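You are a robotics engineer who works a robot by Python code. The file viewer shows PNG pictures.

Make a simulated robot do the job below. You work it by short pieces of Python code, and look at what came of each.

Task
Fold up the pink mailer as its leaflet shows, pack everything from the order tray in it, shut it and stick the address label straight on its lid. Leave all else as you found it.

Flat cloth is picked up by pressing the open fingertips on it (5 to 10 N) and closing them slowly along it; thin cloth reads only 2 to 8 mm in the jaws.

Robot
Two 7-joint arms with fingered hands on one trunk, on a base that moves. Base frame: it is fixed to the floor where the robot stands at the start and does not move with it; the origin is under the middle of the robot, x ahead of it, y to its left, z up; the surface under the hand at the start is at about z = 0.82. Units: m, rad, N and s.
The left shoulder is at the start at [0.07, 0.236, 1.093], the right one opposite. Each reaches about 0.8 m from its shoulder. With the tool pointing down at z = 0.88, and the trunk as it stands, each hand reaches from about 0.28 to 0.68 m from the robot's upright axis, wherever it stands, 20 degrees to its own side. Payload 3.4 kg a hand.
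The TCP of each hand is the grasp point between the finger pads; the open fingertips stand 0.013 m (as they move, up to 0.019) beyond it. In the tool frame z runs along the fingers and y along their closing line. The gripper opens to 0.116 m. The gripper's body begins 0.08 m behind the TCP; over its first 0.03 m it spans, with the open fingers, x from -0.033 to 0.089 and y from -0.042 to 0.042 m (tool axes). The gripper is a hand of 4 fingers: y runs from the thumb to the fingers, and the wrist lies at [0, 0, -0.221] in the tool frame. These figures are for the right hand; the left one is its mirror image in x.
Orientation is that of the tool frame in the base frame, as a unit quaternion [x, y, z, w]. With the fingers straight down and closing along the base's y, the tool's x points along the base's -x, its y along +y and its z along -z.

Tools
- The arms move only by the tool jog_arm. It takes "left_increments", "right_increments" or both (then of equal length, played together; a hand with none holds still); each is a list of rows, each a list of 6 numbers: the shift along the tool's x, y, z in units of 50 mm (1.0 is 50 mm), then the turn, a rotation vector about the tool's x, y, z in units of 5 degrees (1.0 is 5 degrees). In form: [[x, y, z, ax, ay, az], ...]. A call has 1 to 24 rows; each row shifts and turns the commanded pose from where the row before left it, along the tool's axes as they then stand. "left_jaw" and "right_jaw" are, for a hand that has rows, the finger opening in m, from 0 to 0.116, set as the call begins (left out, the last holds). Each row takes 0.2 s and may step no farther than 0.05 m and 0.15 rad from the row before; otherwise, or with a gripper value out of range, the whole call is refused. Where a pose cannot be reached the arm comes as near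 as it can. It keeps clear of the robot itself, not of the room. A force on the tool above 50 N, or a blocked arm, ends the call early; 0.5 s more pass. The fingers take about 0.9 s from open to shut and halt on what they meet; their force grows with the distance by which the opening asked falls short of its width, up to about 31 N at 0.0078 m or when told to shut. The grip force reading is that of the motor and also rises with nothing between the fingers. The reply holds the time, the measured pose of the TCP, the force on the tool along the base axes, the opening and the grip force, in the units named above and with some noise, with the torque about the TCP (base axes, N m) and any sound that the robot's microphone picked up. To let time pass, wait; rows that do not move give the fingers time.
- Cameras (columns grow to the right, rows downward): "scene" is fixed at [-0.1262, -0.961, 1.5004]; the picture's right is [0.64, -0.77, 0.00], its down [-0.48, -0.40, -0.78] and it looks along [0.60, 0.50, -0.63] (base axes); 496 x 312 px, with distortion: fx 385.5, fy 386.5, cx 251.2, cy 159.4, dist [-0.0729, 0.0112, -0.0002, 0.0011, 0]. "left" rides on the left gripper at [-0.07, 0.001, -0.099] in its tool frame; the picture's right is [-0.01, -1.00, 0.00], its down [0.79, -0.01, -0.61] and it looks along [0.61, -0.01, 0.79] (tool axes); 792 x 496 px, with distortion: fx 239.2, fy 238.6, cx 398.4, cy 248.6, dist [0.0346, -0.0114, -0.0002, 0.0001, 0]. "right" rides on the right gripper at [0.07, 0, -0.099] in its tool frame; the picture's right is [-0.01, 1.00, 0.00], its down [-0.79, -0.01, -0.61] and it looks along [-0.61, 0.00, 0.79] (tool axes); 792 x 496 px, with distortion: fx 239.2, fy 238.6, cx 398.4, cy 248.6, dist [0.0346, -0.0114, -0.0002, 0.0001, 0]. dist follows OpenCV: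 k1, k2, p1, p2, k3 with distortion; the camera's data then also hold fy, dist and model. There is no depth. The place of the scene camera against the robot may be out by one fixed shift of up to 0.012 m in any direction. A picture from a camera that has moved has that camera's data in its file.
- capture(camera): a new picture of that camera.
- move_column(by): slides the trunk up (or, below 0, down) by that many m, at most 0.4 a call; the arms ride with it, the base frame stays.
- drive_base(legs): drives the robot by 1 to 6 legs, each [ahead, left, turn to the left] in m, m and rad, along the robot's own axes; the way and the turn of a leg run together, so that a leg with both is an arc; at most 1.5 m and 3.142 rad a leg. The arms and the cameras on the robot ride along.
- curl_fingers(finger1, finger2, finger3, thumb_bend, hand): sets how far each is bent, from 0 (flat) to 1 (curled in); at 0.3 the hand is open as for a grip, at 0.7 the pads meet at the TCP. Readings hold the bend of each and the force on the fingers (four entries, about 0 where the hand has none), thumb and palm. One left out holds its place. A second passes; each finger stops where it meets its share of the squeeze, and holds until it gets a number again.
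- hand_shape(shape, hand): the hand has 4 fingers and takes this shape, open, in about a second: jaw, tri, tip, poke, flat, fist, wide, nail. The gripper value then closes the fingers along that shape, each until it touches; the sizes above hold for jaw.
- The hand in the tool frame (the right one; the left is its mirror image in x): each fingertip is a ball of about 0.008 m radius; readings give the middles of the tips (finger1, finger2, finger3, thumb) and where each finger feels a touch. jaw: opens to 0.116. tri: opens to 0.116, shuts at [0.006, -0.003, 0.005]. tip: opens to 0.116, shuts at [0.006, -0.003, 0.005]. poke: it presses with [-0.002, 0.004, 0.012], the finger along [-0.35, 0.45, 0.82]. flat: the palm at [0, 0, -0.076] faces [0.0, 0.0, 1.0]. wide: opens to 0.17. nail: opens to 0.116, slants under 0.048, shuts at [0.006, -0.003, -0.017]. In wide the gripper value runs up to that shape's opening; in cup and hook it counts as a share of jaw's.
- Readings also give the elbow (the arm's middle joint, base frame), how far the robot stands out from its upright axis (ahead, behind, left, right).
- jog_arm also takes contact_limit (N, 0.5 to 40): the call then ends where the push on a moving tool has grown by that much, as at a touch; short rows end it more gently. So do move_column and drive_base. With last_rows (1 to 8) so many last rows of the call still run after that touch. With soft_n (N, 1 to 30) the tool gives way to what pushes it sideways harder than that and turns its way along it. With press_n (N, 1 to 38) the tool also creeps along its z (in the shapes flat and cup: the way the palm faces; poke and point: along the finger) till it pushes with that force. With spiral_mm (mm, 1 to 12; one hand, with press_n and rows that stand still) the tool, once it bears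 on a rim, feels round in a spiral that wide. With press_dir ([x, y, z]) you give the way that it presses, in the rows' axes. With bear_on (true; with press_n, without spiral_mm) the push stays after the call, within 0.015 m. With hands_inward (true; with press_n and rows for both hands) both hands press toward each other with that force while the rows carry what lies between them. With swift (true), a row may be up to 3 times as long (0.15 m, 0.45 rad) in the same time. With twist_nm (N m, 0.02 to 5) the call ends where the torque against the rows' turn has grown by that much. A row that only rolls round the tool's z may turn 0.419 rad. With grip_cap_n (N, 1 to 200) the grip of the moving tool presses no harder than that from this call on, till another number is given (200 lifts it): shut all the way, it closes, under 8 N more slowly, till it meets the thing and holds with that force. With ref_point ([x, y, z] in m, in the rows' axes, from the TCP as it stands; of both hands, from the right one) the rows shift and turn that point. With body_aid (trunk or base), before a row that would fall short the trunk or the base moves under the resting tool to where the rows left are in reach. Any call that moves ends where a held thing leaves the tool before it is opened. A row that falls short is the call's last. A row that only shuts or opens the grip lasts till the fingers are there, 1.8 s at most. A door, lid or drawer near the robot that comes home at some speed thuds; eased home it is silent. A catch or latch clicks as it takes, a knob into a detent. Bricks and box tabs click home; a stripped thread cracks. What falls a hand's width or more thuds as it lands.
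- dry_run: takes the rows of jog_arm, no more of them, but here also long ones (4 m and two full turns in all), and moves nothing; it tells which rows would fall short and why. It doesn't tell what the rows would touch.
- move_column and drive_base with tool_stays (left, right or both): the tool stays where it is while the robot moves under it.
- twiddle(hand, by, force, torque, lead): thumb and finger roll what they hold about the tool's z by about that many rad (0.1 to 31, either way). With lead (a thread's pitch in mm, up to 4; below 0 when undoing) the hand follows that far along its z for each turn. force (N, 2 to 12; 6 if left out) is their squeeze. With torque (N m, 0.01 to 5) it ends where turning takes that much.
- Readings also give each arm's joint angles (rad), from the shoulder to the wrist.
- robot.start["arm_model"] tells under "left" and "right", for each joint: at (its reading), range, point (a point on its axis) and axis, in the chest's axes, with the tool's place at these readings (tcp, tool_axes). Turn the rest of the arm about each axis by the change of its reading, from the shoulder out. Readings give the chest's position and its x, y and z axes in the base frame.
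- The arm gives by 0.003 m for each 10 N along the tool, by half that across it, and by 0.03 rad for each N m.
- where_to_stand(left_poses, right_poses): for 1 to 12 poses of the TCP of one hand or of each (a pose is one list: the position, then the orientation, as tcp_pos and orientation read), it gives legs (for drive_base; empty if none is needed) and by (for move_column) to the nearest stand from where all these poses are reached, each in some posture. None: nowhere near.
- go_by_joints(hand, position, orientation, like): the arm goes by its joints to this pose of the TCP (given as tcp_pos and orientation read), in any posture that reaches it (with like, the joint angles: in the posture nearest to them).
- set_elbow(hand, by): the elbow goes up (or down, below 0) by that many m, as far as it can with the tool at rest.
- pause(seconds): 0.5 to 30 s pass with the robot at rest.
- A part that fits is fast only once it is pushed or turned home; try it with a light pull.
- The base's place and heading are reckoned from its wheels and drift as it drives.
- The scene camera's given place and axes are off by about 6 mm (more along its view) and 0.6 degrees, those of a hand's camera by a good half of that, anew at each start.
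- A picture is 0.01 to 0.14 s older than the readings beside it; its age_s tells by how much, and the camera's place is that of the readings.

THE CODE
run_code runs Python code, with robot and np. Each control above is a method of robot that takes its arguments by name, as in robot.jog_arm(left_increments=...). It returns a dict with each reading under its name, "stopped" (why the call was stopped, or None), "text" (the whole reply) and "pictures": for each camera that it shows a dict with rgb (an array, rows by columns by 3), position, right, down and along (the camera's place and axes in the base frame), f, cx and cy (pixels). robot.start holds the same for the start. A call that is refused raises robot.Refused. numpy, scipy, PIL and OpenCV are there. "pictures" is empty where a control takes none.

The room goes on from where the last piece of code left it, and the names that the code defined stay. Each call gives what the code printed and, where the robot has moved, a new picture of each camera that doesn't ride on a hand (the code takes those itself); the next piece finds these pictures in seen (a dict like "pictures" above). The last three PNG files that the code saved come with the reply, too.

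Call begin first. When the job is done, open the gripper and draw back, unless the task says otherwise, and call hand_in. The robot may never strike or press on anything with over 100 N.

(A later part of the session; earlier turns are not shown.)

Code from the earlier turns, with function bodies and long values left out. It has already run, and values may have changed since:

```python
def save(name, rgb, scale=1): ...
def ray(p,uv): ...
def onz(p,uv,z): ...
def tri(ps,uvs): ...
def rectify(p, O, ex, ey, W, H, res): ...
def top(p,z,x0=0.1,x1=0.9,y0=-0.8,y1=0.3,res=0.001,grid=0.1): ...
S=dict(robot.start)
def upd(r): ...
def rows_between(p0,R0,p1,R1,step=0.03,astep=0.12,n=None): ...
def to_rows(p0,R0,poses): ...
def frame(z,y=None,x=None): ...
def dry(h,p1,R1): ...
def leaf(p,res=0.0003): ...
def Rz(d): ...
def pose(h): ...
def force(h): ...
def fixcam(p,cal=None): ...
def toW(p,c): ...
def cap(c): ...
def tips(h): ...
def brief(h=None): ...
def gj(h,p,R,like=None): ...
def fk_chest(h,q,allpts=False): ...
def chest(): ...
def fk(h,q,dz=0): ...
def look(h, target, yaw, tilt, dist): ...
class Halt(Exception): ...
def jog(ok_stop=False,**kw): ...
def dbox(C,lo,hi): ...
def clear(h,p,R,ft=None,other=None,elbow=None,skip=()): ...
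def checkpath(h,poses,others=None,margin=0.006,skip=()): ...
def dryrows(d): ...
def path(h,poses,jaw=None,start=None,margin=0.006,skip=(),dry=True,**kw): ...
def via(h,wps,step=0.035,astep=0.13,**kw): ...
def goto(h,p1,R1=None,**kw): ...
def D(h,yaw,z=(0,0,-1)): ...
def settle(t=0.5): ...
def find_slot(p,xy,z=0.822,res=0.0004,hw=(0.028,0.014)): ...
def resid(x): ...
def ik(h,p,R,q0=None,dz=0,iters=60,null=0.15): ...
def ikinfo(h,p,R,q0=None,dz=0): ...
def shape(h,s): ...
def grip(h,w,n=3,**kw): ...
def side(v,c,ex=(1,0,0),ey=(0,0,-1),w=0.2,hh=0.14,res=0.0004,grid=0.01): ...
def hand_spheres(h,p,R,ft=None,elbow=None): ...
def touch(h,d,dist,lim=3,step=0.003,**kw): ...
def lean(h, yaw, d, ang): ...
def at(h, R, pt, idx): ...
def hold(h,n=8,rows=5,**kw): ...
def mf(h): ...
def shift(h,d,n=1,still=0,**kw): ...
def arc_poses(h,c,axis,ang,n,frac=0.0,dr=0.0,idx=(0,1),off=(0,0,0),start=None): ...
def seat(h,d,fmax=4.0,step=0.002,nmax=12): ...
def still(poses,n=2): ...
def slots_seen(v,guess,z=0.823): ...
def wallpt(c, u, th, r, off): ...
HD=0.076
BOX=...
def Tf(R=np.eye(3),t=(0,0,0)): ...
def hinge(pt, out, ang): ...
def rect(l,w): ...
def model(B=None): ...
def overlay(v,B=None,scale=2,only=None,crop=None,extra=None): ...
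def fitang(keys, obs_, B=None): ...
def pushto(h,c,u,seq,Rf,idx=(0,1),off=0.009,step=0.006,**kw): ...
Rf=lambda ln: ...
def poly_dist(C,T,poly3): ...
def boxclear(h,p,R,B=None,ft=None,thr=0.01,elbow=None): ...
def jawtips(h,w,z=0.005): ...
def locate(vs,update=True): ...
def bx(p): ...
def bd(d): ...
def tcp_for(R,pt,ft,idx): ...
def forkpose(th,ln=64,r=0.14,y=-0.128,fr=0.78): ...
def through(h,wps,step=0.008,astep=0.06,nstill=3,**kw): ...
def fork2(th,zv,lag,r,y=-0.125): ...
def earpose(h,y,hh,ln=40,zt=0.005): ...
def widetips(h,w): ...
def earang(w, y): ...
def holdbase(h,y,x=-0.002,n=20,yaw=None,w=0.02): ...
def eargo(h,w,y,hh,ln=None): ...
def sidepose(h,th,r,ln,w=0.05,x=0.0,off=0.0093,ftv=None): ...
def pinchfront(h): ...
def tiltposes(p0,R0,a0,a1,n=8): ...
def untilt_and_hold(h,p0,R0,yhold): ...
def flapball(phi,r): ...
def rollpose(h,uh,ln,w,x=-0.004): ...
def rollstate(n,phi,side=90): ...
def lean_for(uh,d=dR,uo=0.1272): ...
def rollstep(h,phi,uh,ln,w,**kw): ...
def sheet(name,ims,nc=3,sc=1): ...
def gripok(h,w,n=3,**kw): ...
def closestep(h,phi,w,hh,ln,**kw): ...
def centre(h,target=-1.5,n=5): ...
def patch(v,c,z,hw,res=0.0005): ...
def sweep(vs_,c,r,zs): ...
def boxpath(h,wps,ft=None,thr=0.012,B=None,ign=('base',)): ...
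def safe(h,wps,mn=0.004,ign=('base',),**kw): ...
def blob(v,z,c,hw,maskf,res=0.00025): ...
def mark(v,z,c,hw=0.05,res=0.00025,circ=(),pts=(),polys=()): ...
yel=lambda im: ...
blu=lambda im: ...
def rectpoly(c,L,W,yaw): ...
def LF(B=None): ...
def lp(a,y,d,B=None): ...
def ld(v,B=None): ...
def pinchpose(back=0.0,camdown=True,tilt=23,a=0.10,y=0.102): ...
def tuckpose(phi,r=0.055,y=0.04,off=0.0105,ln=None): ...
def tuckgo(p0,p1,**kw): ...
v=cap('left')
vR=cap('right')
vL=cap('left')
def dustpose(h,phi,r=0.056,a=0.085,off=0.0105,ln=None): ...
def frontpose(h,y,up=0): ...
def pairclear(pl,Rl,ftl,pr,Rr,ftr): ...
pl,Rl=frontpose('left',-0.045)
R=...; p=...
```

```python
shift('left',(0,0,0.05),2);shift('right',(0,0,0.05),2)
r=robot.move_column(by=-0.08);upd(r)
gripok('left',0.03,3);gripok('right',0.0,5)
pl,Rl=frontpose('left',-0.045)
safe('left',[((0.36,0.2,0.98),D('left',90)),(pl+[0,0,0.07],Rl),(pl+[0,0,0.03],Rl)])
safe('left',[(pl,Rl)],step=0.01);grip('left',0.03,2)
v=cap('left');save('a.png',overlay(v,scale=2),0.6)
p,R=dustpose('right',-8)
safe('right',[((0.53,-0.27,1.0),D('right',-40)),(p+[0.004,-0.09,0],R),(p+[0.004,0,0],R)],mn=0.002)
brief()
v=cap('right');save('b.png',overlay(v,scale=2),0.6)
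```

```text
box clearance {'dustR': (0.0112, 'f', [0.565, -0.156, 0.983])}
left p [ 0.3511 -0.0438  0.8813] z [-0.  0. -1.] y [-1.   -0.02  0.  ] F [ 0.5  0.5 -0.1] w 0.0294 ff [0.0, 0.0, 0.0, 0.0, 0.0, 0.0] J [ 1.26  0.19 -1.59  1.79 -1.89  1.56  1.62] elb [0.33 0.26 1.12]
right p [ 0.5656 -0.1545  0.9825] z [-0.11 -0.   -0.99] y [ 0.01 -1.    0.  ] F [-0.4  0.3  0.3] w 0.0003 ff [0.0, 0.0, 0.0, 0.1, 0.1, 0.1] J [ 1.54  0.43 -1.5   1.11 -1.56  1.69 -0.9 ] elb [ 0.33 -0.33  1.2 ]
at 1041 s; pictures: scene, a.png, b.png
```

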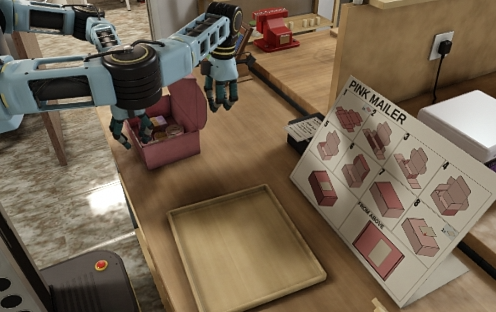

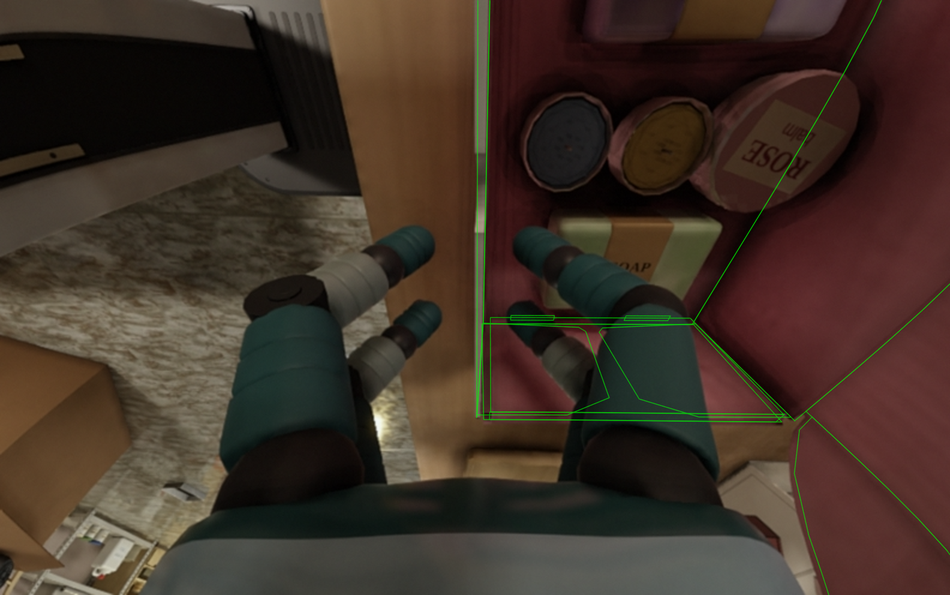

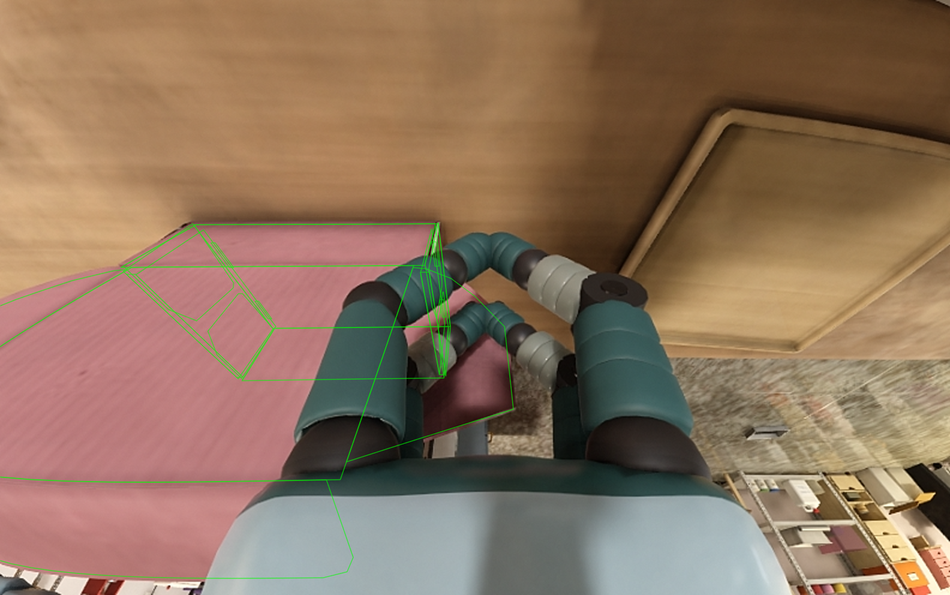

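```python
shift('left',(0.001,0,0),1,0)
gripok('left',0.0,6,grip_cap_n=20);brief('left')
def dustpose(h,phi,dl=0,r=0.052,a=0.064,off=0.0105,ln=None):
    B=dict(BOX,lid=BOX['lid']+dl)
    s=1 if h=='left' else -1;f=np.deg2rad(phi)
    u=np.array([0,s*np.cos(f),np.sin(f)]);n=np.array([0,-s*np.sin(f),np.cos(f)])
    t=lp(*(np.array([a,s*0.107,0])+u*r-n*off),B)
    if ln is None: ln=np.interp(phi,[0,45,90,140],[8,17,35,52])
    az=np.interp(phi,[0,90,140],[0,90,125])
    yaw=s*az+BOX['yaw'];dv=-np.array([np.cos(np.deg2rad(yaw)),np.sin(np.deg2rad(yaw))])
    R=lean(h,yaw,dv,ln);sx=1 if h=='right' else -1
    return t-R.apply([-sx*0.019,0,0.004]),R
DS={}
def dustgo(h,phi,dl,**kw):
    p0,d0=DS[h];n=max(1,int(abs(phi-p0)/5));o='left' if h=='right' else 'right'
    through(h,[dustpose(h,x,y,**kw) for x,y in zip(np.linspace(p0,phi,n+1)[1:],np.linspace(d0,dl,n+1)[1:])],step=0.008,astep=0.1)
    DS[h]=(phi,dl)
    print(phi,dl,'F',mf(h).round(1),'Fo',force(o).round(1),S[o+'_finger forces'][:5])
    if np.linalg.norm(mf(h))>10: raise Halt('force')
def dustlook(h,phi,dl,sc=0.6):
    B=dict(BOX,lid=BOX['lid']+dl);B['dustL' if h=='left' else 'dustR']=phi
    global vR,vL
    vR=cap('right');vL=cap('left')
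    save('a.png',overlay(vR,B,scale=2),sc);save('b.png',overlay(vL,B,scale=2),sc)
safe('right',[dustpose('right',-8)],mn=0.001,step=0.01)
DS['right']=(-8,0)
dustgo('right',5,1);dustgo('right',17,5);dustgo('right',30,9)
dustlook('right',30,9)
```

```text
left p [ 0.3525 -0.0443  0.8808] z [ 0.  0. -1.] y [-1.   -0.02 -0.  ] F [ 1.6 -0.2  0. ] w 0.0 ff [18.5, 19.0, 19.4, 0.0, 18.4, 0.0] J [ 1.26  0.19 -1.6   1.79 -1.89  1.56  1.62] elb [0.33 0.26 1.12]
box clearance {'dustR': (0.0079, 'f', [0.559, -0.152, 0.961]), 'lid': (0.0103, 'f', [0.559, -0.152, 0.961])}
5 1 F [ 0.3 -0.5 -0.2] Fo [-0.4  0.7  0.2] [18.8, 19.0, 19.2, 0.0, 18.1]
17 5 F [ 1.1 -0.6 -0.2] Fo [-3.1  1.  -0.4] [19.3, 19.8, 19.0, 0.0, 18.2]
30 9 F [ 1.4 -1.4 -0.5] Fo [-1.8  0.6  0.2] [19.2, 19.9, 19.0, 0.1, 18.2]
at 1049 s; pictures: scene, a.png, b.png
```

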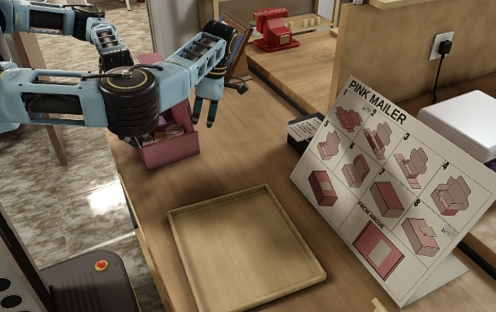

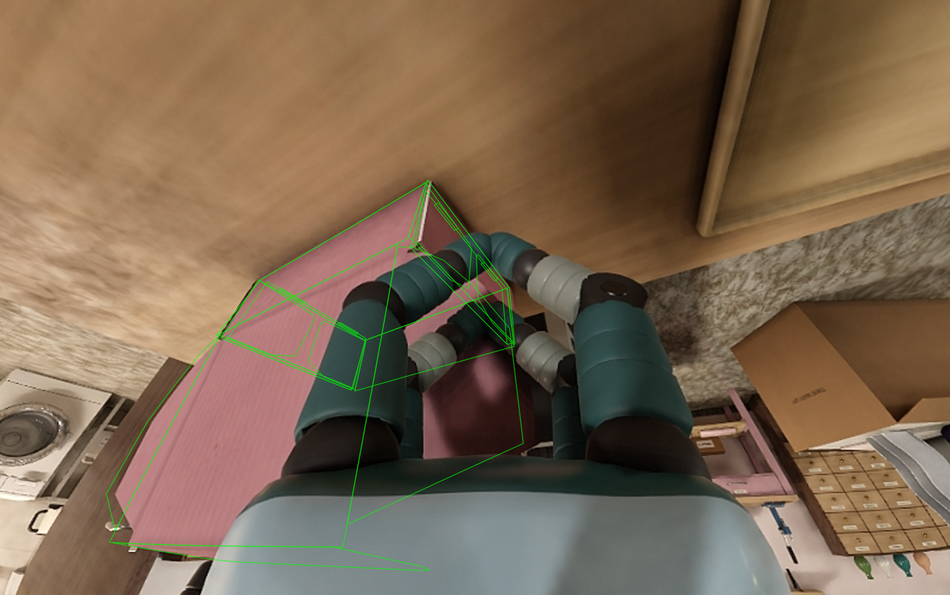

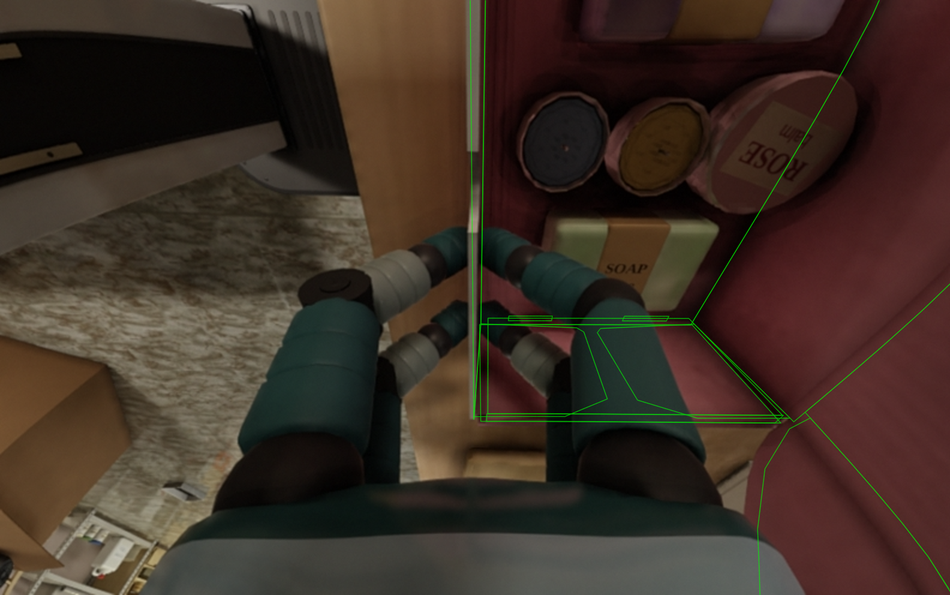

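```python
dustgo('right',45,12);dustgo('right',62,11)
dustlook('right',62,11)
```

```text
45 12 F [ 1.3 -2.1 -0.1] Fo [-1.3  2.1  0.3] [19.2, 19.8, 19.5, 0.1, 18.5]
62 11 F [ 1.6 -1.5 -0.7] Fo [-1.2  0.7 -0.6] [19.3, 20.1, 20.0, 0.0, 17.9]
at 1052 s; pictures: scene, a.png, b.png
```

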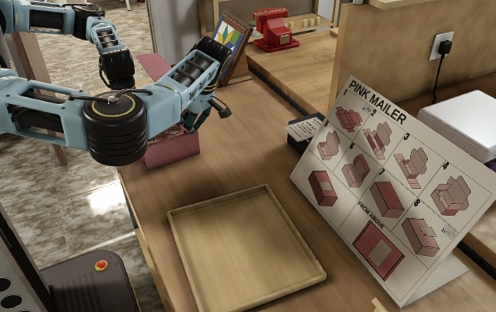

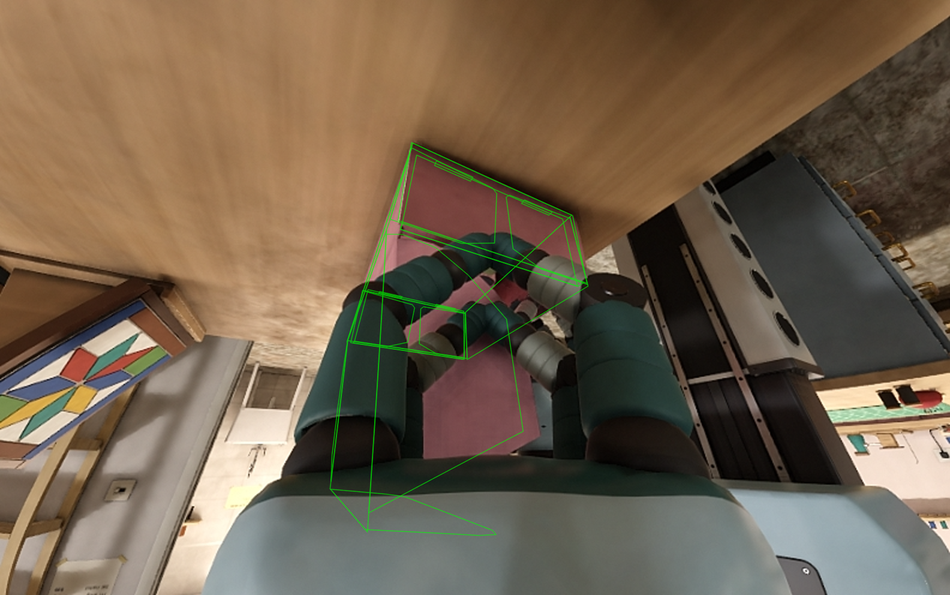

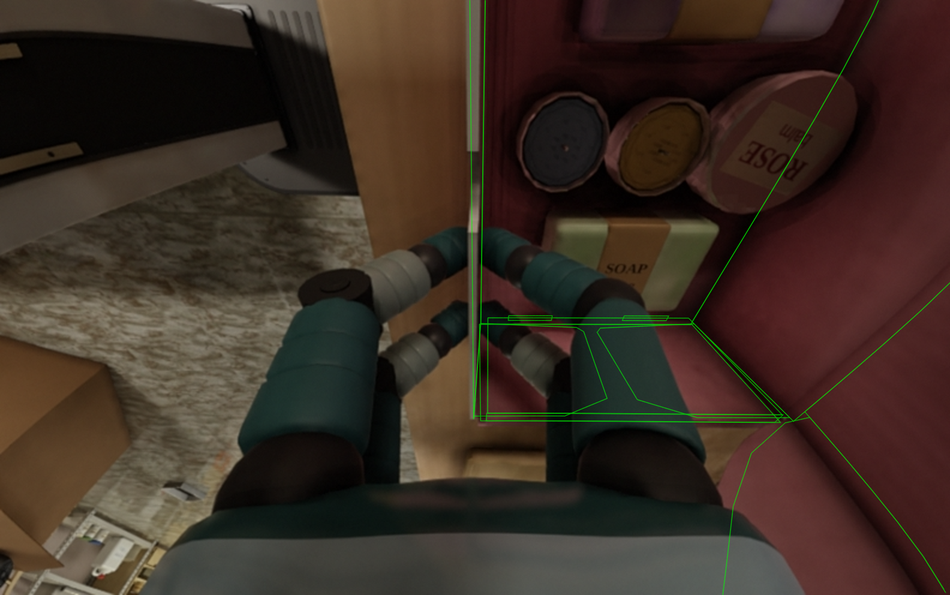

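```python
dustgo('right',80,8);dustgo('right',98,4,a=0.068)
dustlook('right',98,4)
```

```text
80 8 F [ 0.3 -1.5 -0.1] Fo [-0.4  2.1  0.8] [19.0, 19.8, 20.8, 0.0, 17.7]
98 4 F [ 0.  -1.6 -1. ] Fo [0.4 1.9 0.9] [19.1, 19.0, 21.5, 0.0, 17.6]
at 1056 s; pictures: scene, a.png, b.png
```

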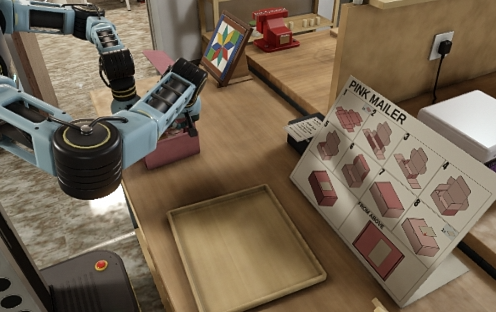

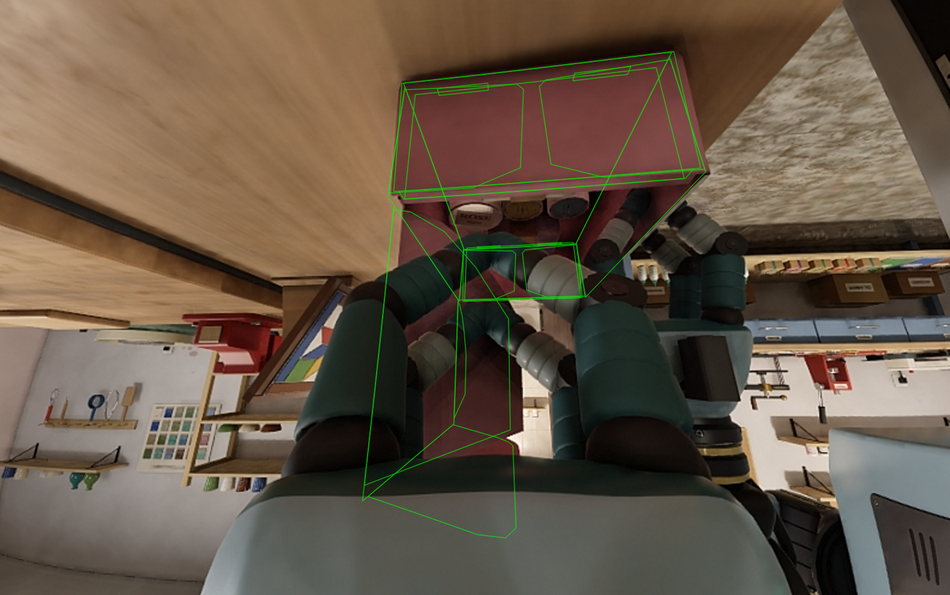

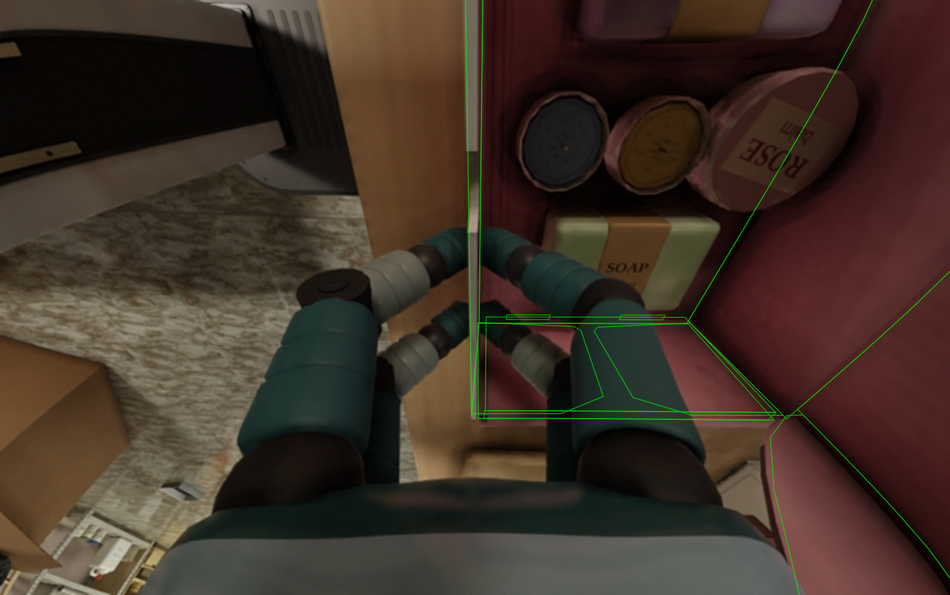

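```python
dustgo('right',118,2,a=0.070);dustgo('right',135,-2,a=0.072)
dustlook('right',135,-2)
v=cap('left');save('c.png',v['rgb'],1.0)
```

```text
118 2 F [-0.2 -2.  -0.4] Fo [0.7 1.8 0.2] [19.2, 18.8, 21.6, 0.0, 17.6]
135 -2 F [-1.2 -2.5 -0.3] Fo [1.3 1.  0.2] [19.3, 17.9, 21.7, 0.0, 17.3]
at 1059 s; pictures: scene, a.png, b.png, c.png
```

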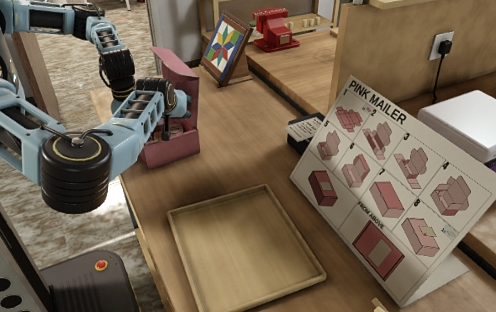

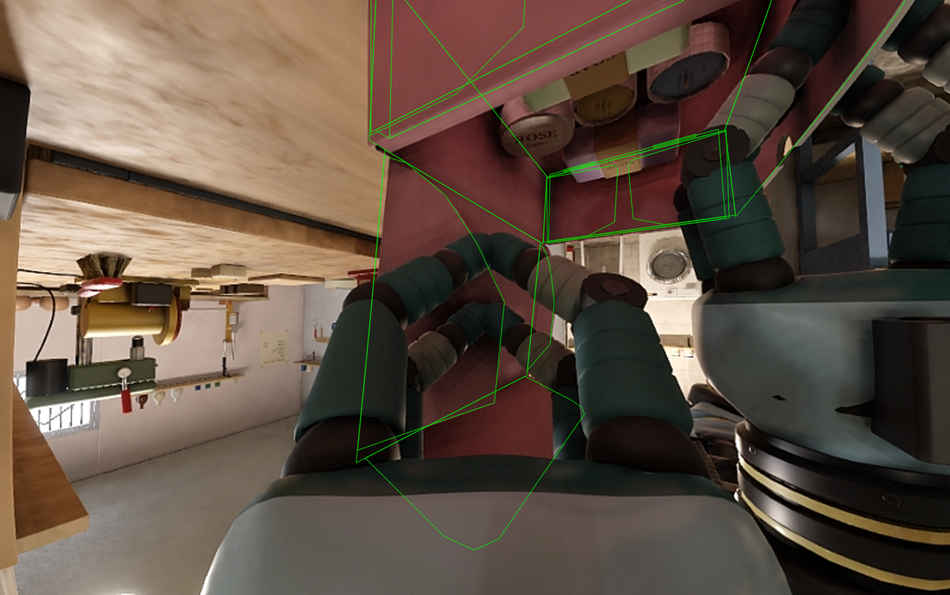

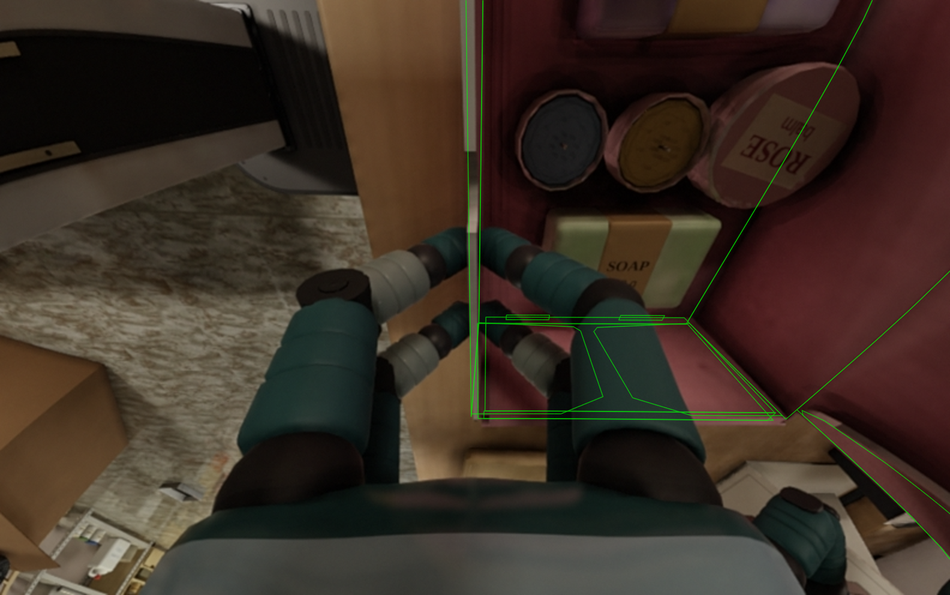

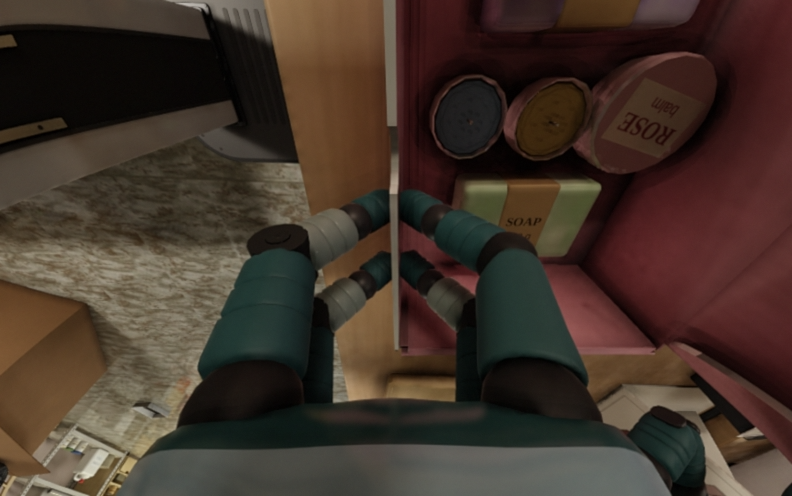

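```python
dustgo('right',110,0,a=0.072);dustgo('right',95,2,a=0.072);dustgo('right',80,3,a=0.072)
p,R=pose('right')
via('right',[(p+[-0.01,-0.05,0.02],R),((0.43,-0.19,1.0),lean('right',-140,[0.76,0.64],45))],jaw=0.08)
grip('right',0.08,2)
dustlook('right',90,2,0.8)
```

```text
110 0 F [-0.2 -0.7  0.2] Fo [1.9 1.  0.8] [19.4, 17.9, 21.2, 0.0, 17.3]
95 2 F [-0.  -0.2  0. ] Fo [1.1 0.5 0.3] [19.5, 18.2, 20.8, 0.0, 17.2]
80 3 F [ 0.   0.  -0.3] Fo [0.3 1.6 0.1] [19.7, 17.9, 20.7, 0.1, 16.7]
at 1067 s; pictures: scene, a.png, b.png
```

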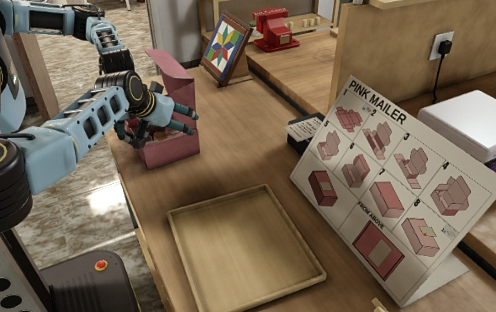

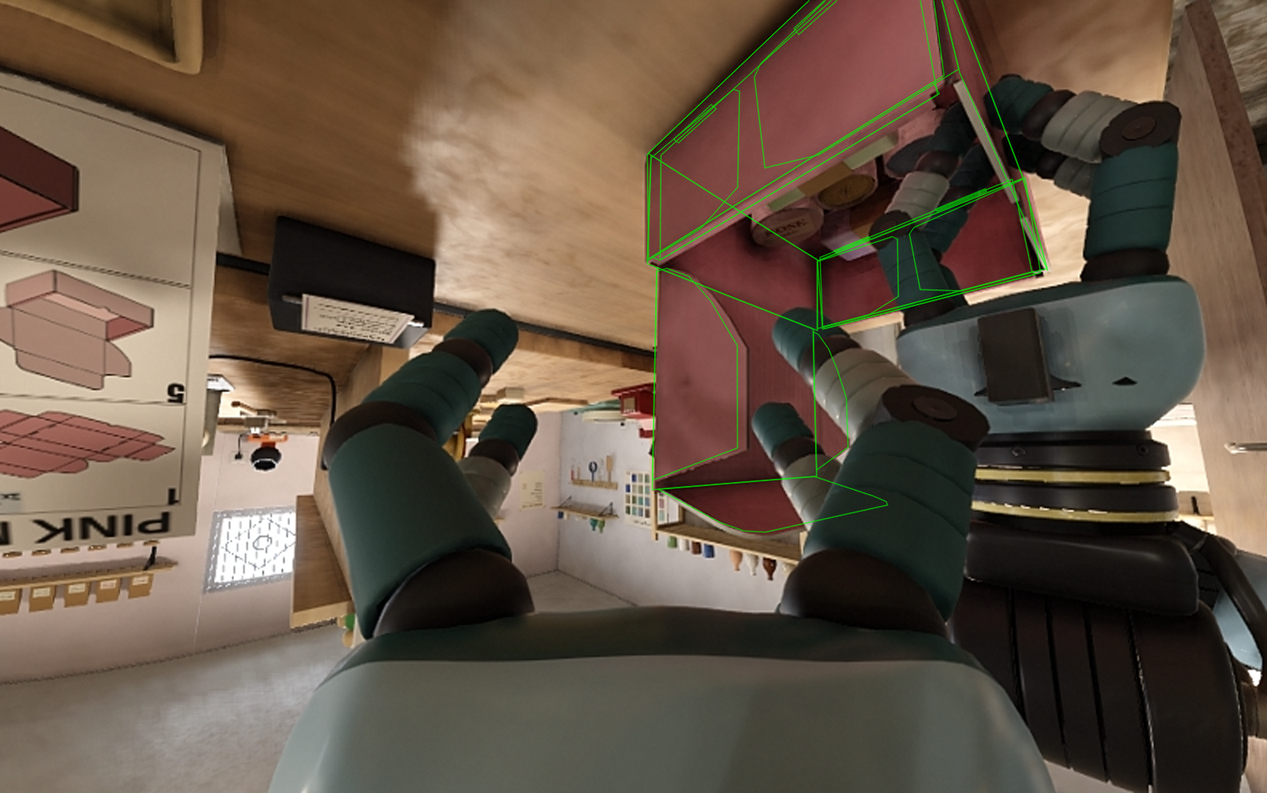

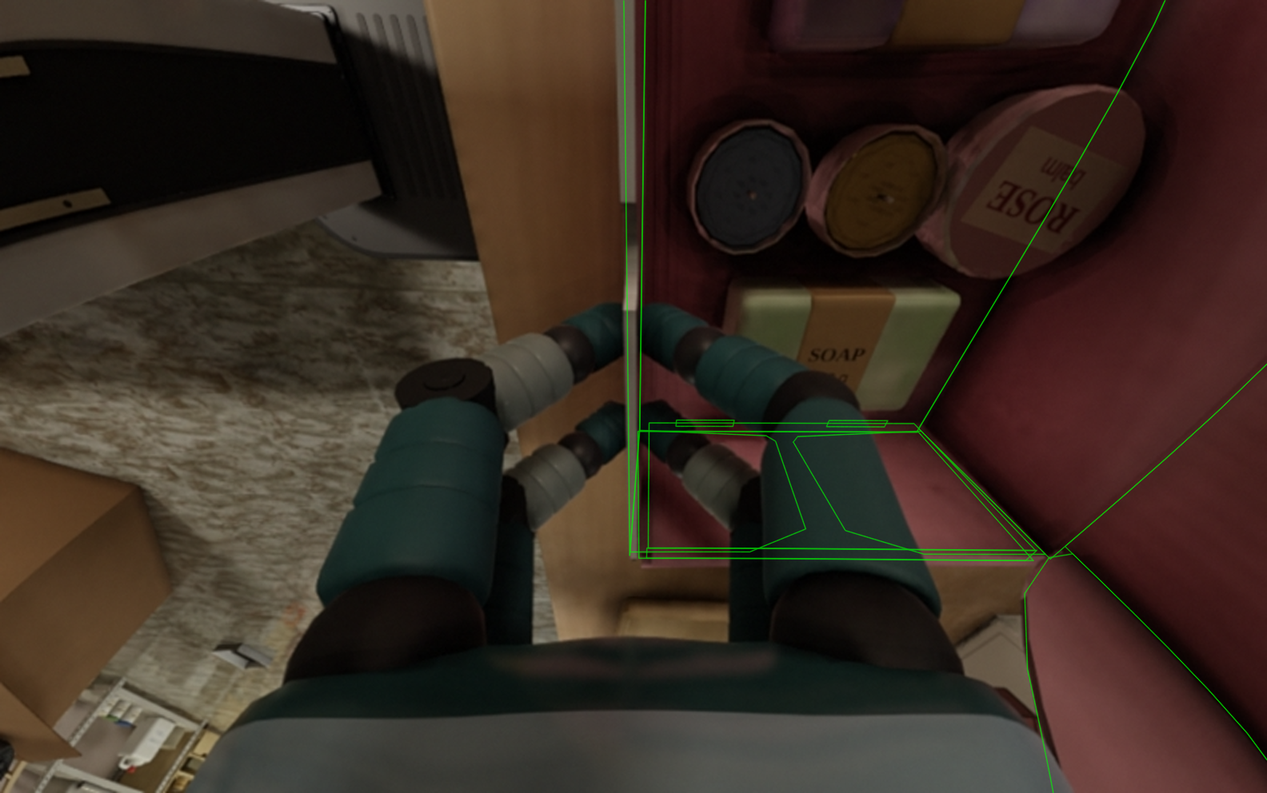

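```python
print(fitang(['lid','dustR'],[(vR,'dustR',4,np.array([745,346])/1.6),(vR,'dustR',5,np.array([745,451])/1.6),(vR,'lid',1,np.array([655,490])/1.6)]))
BOX['lid']=1;BOX['dustR']=93
gripok('left',0.03,4,grip_cap_n=200)
safe('left',[(pl+[0,0,0.07],Rl),((0.36,0.2,0.98),D('left',90)),((0.46,0.26,1.0),D('left',60))],mn=0.002)
gripok('right',0.03,3)
pr,Rr=frontpose('right',0.045)
safe('right',[((0.36,-0.17,0.98),D('right',-90)),(pr+[0,0,0.07],Rr),(pr+[0,0,0.03],Rr)])
grip('right',0.03,2)
vR=cap('right');save('a.png',overlay(vR,scale=2),0.8)
vL=cap('left');save('b.png',overlay(vL,scale=2),0.8)
```

```text
{'lid': np.float64(1.298), 'dustR': np.float64(95.9478)} res [-0.3  0.4  0.2 -2.5 -1.6 -0.3]
{'lid': np.float64(1.2980061258754816), 'dustR': np.float64(95.94784148081769)}
at 1080 s; pictures: scene, a.png, b.png
```

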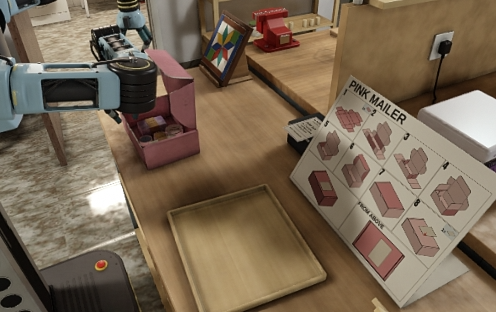

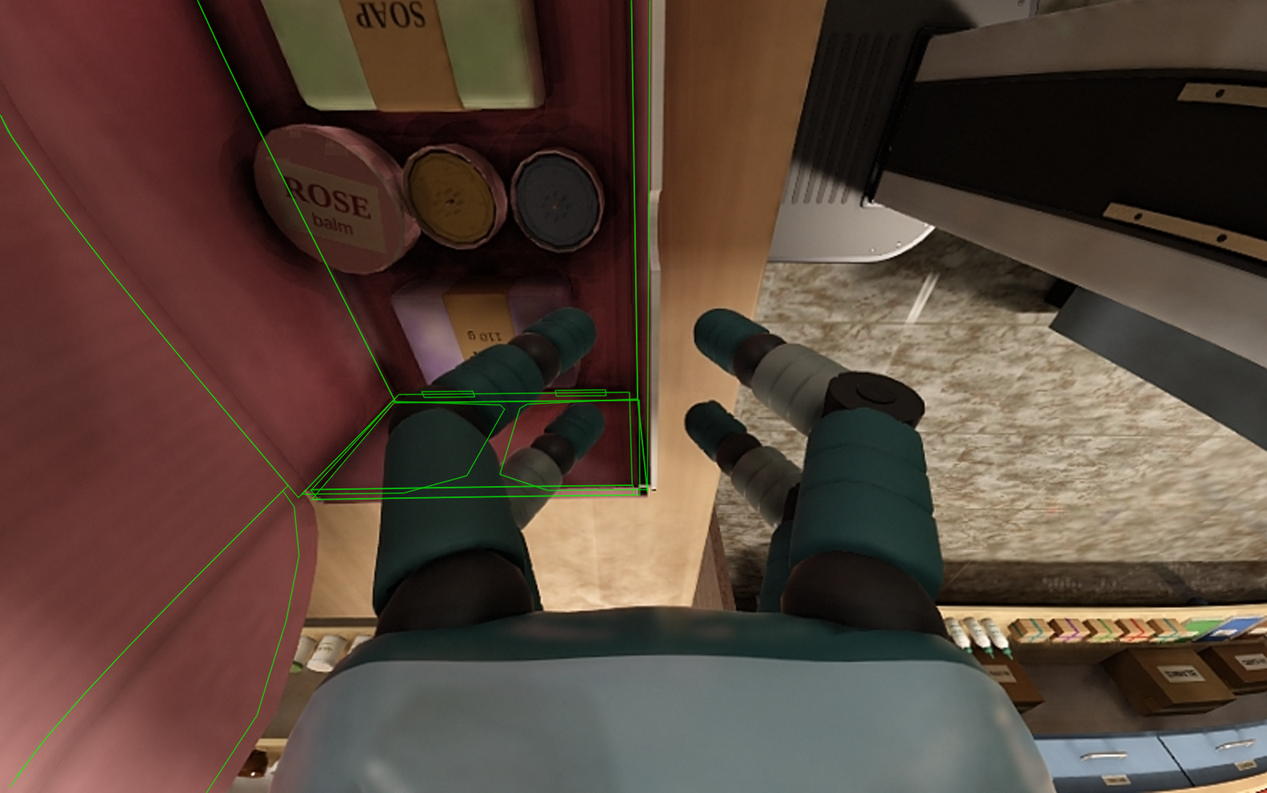

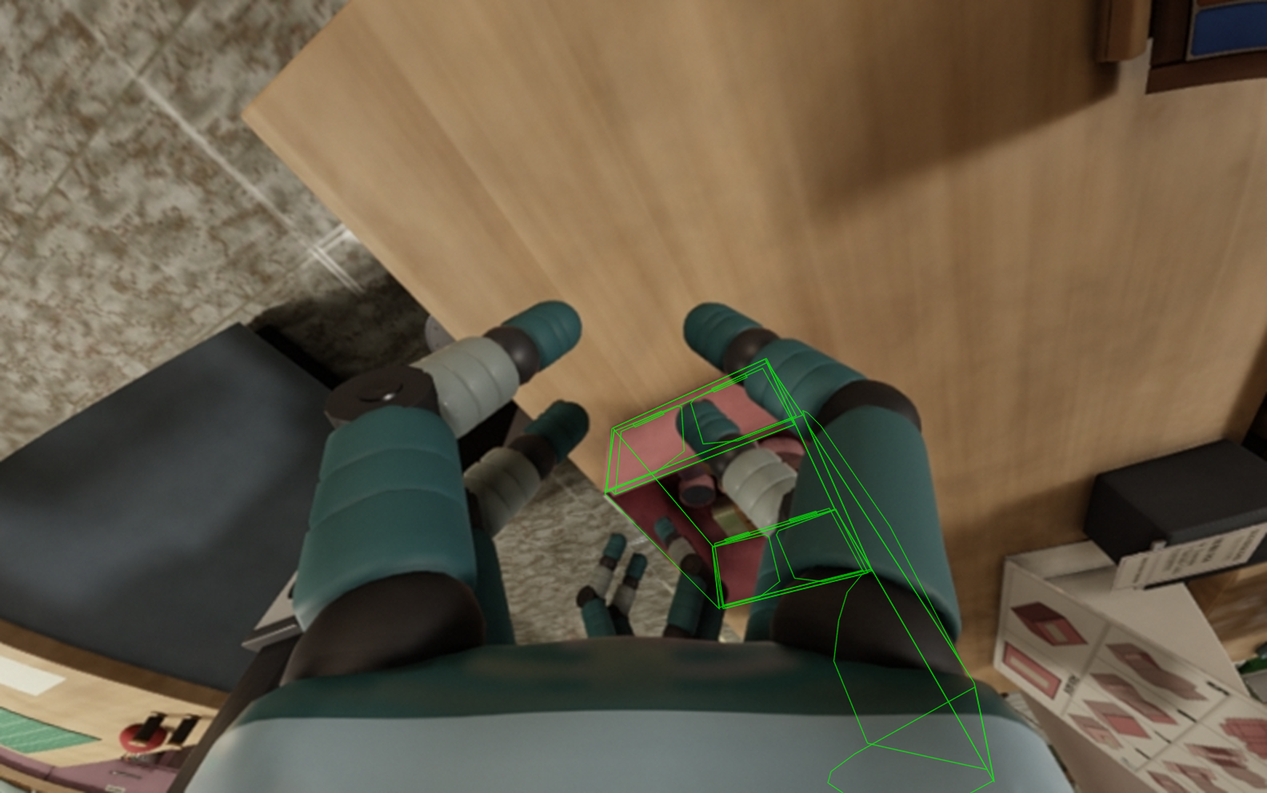

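```python
BOX['x']-=0.001;BOX['yaw']=1.4;BOX['dustL']=9
pr,Rr=frontpose('right',0.045);pr=pr+[-0.0003,0,0]
safe('right',[(pr,Rr)],step=0.01);grip('right',0.03,2)
gripok('right',0.0,6,grip_cap_n=20);brief('right')
gripok('left',0.0,5)
p,R=dustpose('left',-6)
safe('left',[((0.53,0.27,1.0),D('left',40)),(p+[0.004,0.09,0],R),(p+[0.004,0,0],R)],mn=0.002)
safe('left',[dustpose('left',-4)],mn=0.001,step=0.01)
DS['left']=(-4,0)
dustgo('left',10,1);dustgo('left',22,4);dustgo('left',35,8)
dustlook('left',35,8)
```

```text
box clearance {'front': (0.0106, 'tip', [0.352, 0.046, 0.904])}
right p [0.3498 0.045  0.88  ] z [ 0.01  0.01 -1.  ] y [-1.   -0.02 -0.01] F [ 0.9 -0.1  0.2] w 0.0019 ff [17.2, 18.6, 18.3, 0.0, 18.0, 0.0] J [ 1.33  0.2  -1.66  1.8  -1.84  1.49  1.61] elb [ 0.34 -0.26  1.13]
box clearance {'lid': (0.0096, 'f', [0.545, 0.164, 0.962]), 'dustL': (0.0071, 'f', [0.545, 0.164, 0.962])}
10 1 F [ 0.1  0.2 -0.1] Fo [ 0.3 -0.6  0.8] [17.8, 19.2, 18.4, 0.0, 18.1]
22 4 F [1.3 1.1 0.1] Fo [-1.7 -1.8 -0.2] [17.8, 19.9, 18.5, 0.0, 17.4]
35 8 F [ 1.9  1.6 -0.7] Fo [-2.  -1.1  0.1] [17.8, 20.1, 18.2, 0.0, 17.3]
at 1095 s; pictures: scene, a.png, b.png
```

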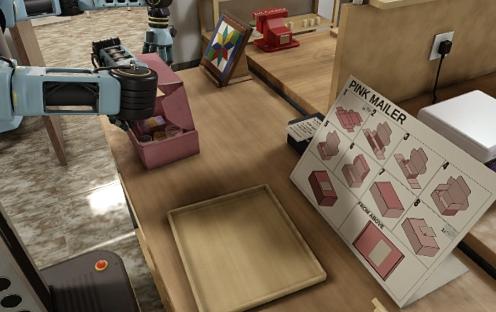

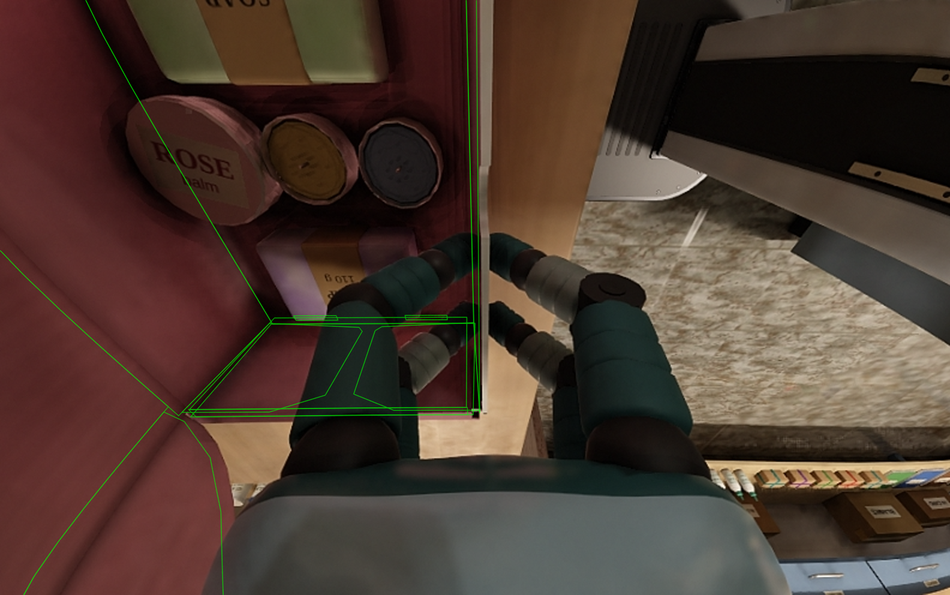

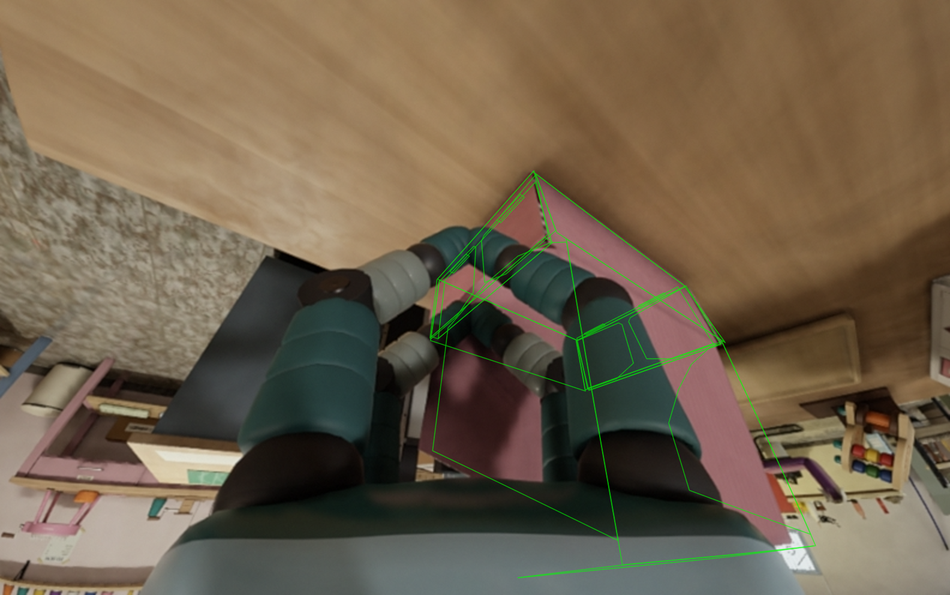

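```python
dustgo('left',48,11);dustgo('left',63,10.5);dustgo('left',80,7.5);dustgo('left',98,3,a=0.068)
dustlook('left',98,3)
```

```text
48 11 F [ 1.3  1.3 -0. ] Fo [-1.4 -1.4 -0.6] [17.7, 19.7, 18.4, 0.0, 17.6]
63 10.5 F [0.9 1.5 0.1] Fo [-0.9 -1.5 -0.7] [17.7, 19.8, 18.7, 0.1, 17.2]
80 7.5 F [ 0.4  1.8 -0.2] Fo [ 0.6 -1.2  0.1] [17.8, 18.9, 19.5, 0.0, 17.4]
98 3 F [-0.   1.6 -0.9] Fo [ 0.7 -2.1 -1.3] [18.1, 18.7, 20.3, 0.0, 17.5]
at 1102 s; pictures: scene, a.png, b.png
```

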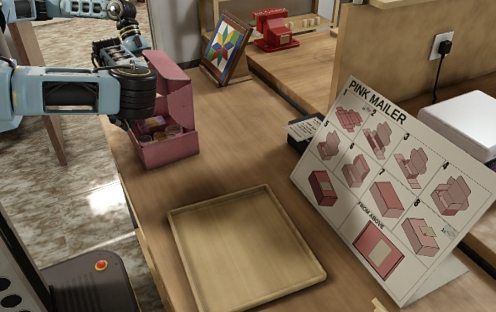

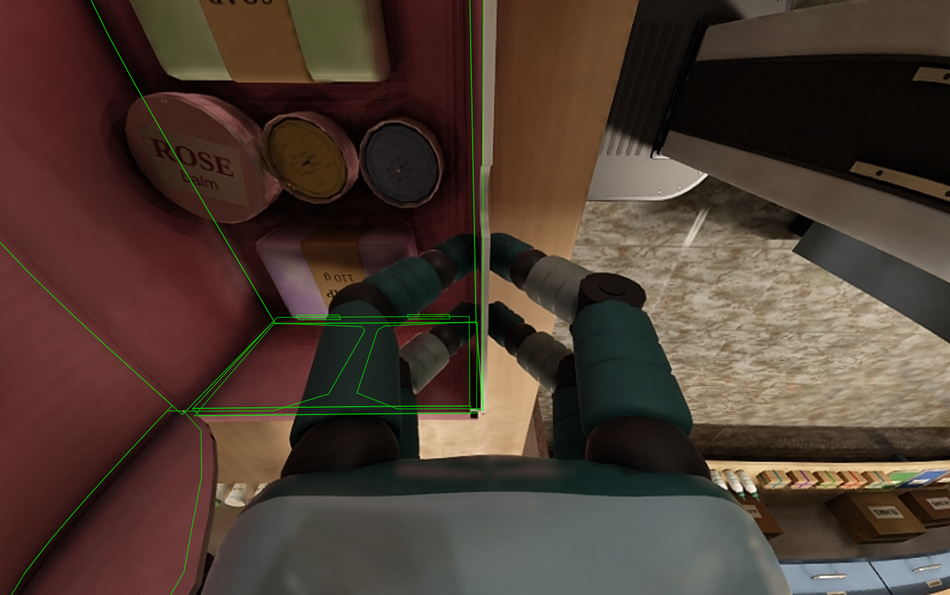

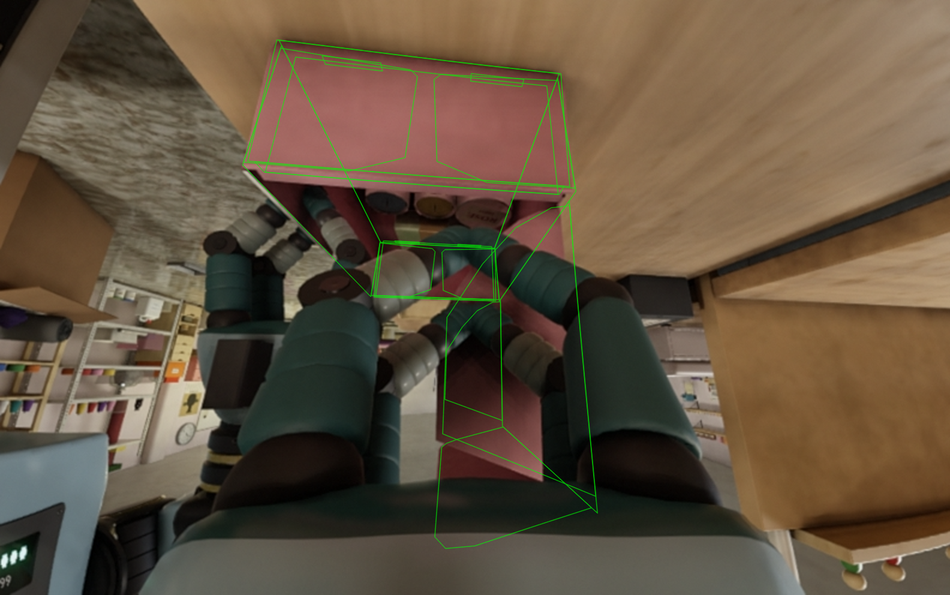

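```python
dustgo('left',118,1,a=0.070);dustgo('left',132,-3,a=0.072)
dustlook('left',132,-3,0.5);import shutil;shutil.copy('a.png','c.png')
dustgo('left',110,-1,a=0.072);dustgo('left',95,1,a=0.072);dustgo('left',80,2,a=0.072)
p,R=pose('left')
via('left',[(p+[-0.01,0.05,0.02],R),((0.42,0.22,1.0),lean('left',140,[0.76,-0.64],45))])
gripok('left',0.08,3)
dustlook('left',90,1,0.8)
```

```text
118 1 F [-0.8  2.1 -0.7] Fo [ 2.  -1.7 -0.1] [18.2, 18.6, 20.5, 0.1, 17.5]
132 -3 F [-0.7  2.4 -0.4] Fo [ 1.9 -1.8  0. ] [18.6, 17.9, 20.7, 0.0, 17.4]
110 -1 F [-0.5  0.9  0. ] Fo [ 1.8 -1.9 -1.1] [18.7, 18.0, 20.0, 0.0, 17.5]
95 1 F [-0.2  0.5 -0. ] Fo [ 0.3 -1.   0.3] [18.9, 18.0, 19.8, 0.1, 17.6]
80 2 F [ 0.5  0.3 -0.1] Fo [ 0.3 -0.6 -0.3] [19.0, 18.2, 19.7, 0.0, 17.4]
at 1113 s; pictures: scene, c.png, a.png, b.png
```

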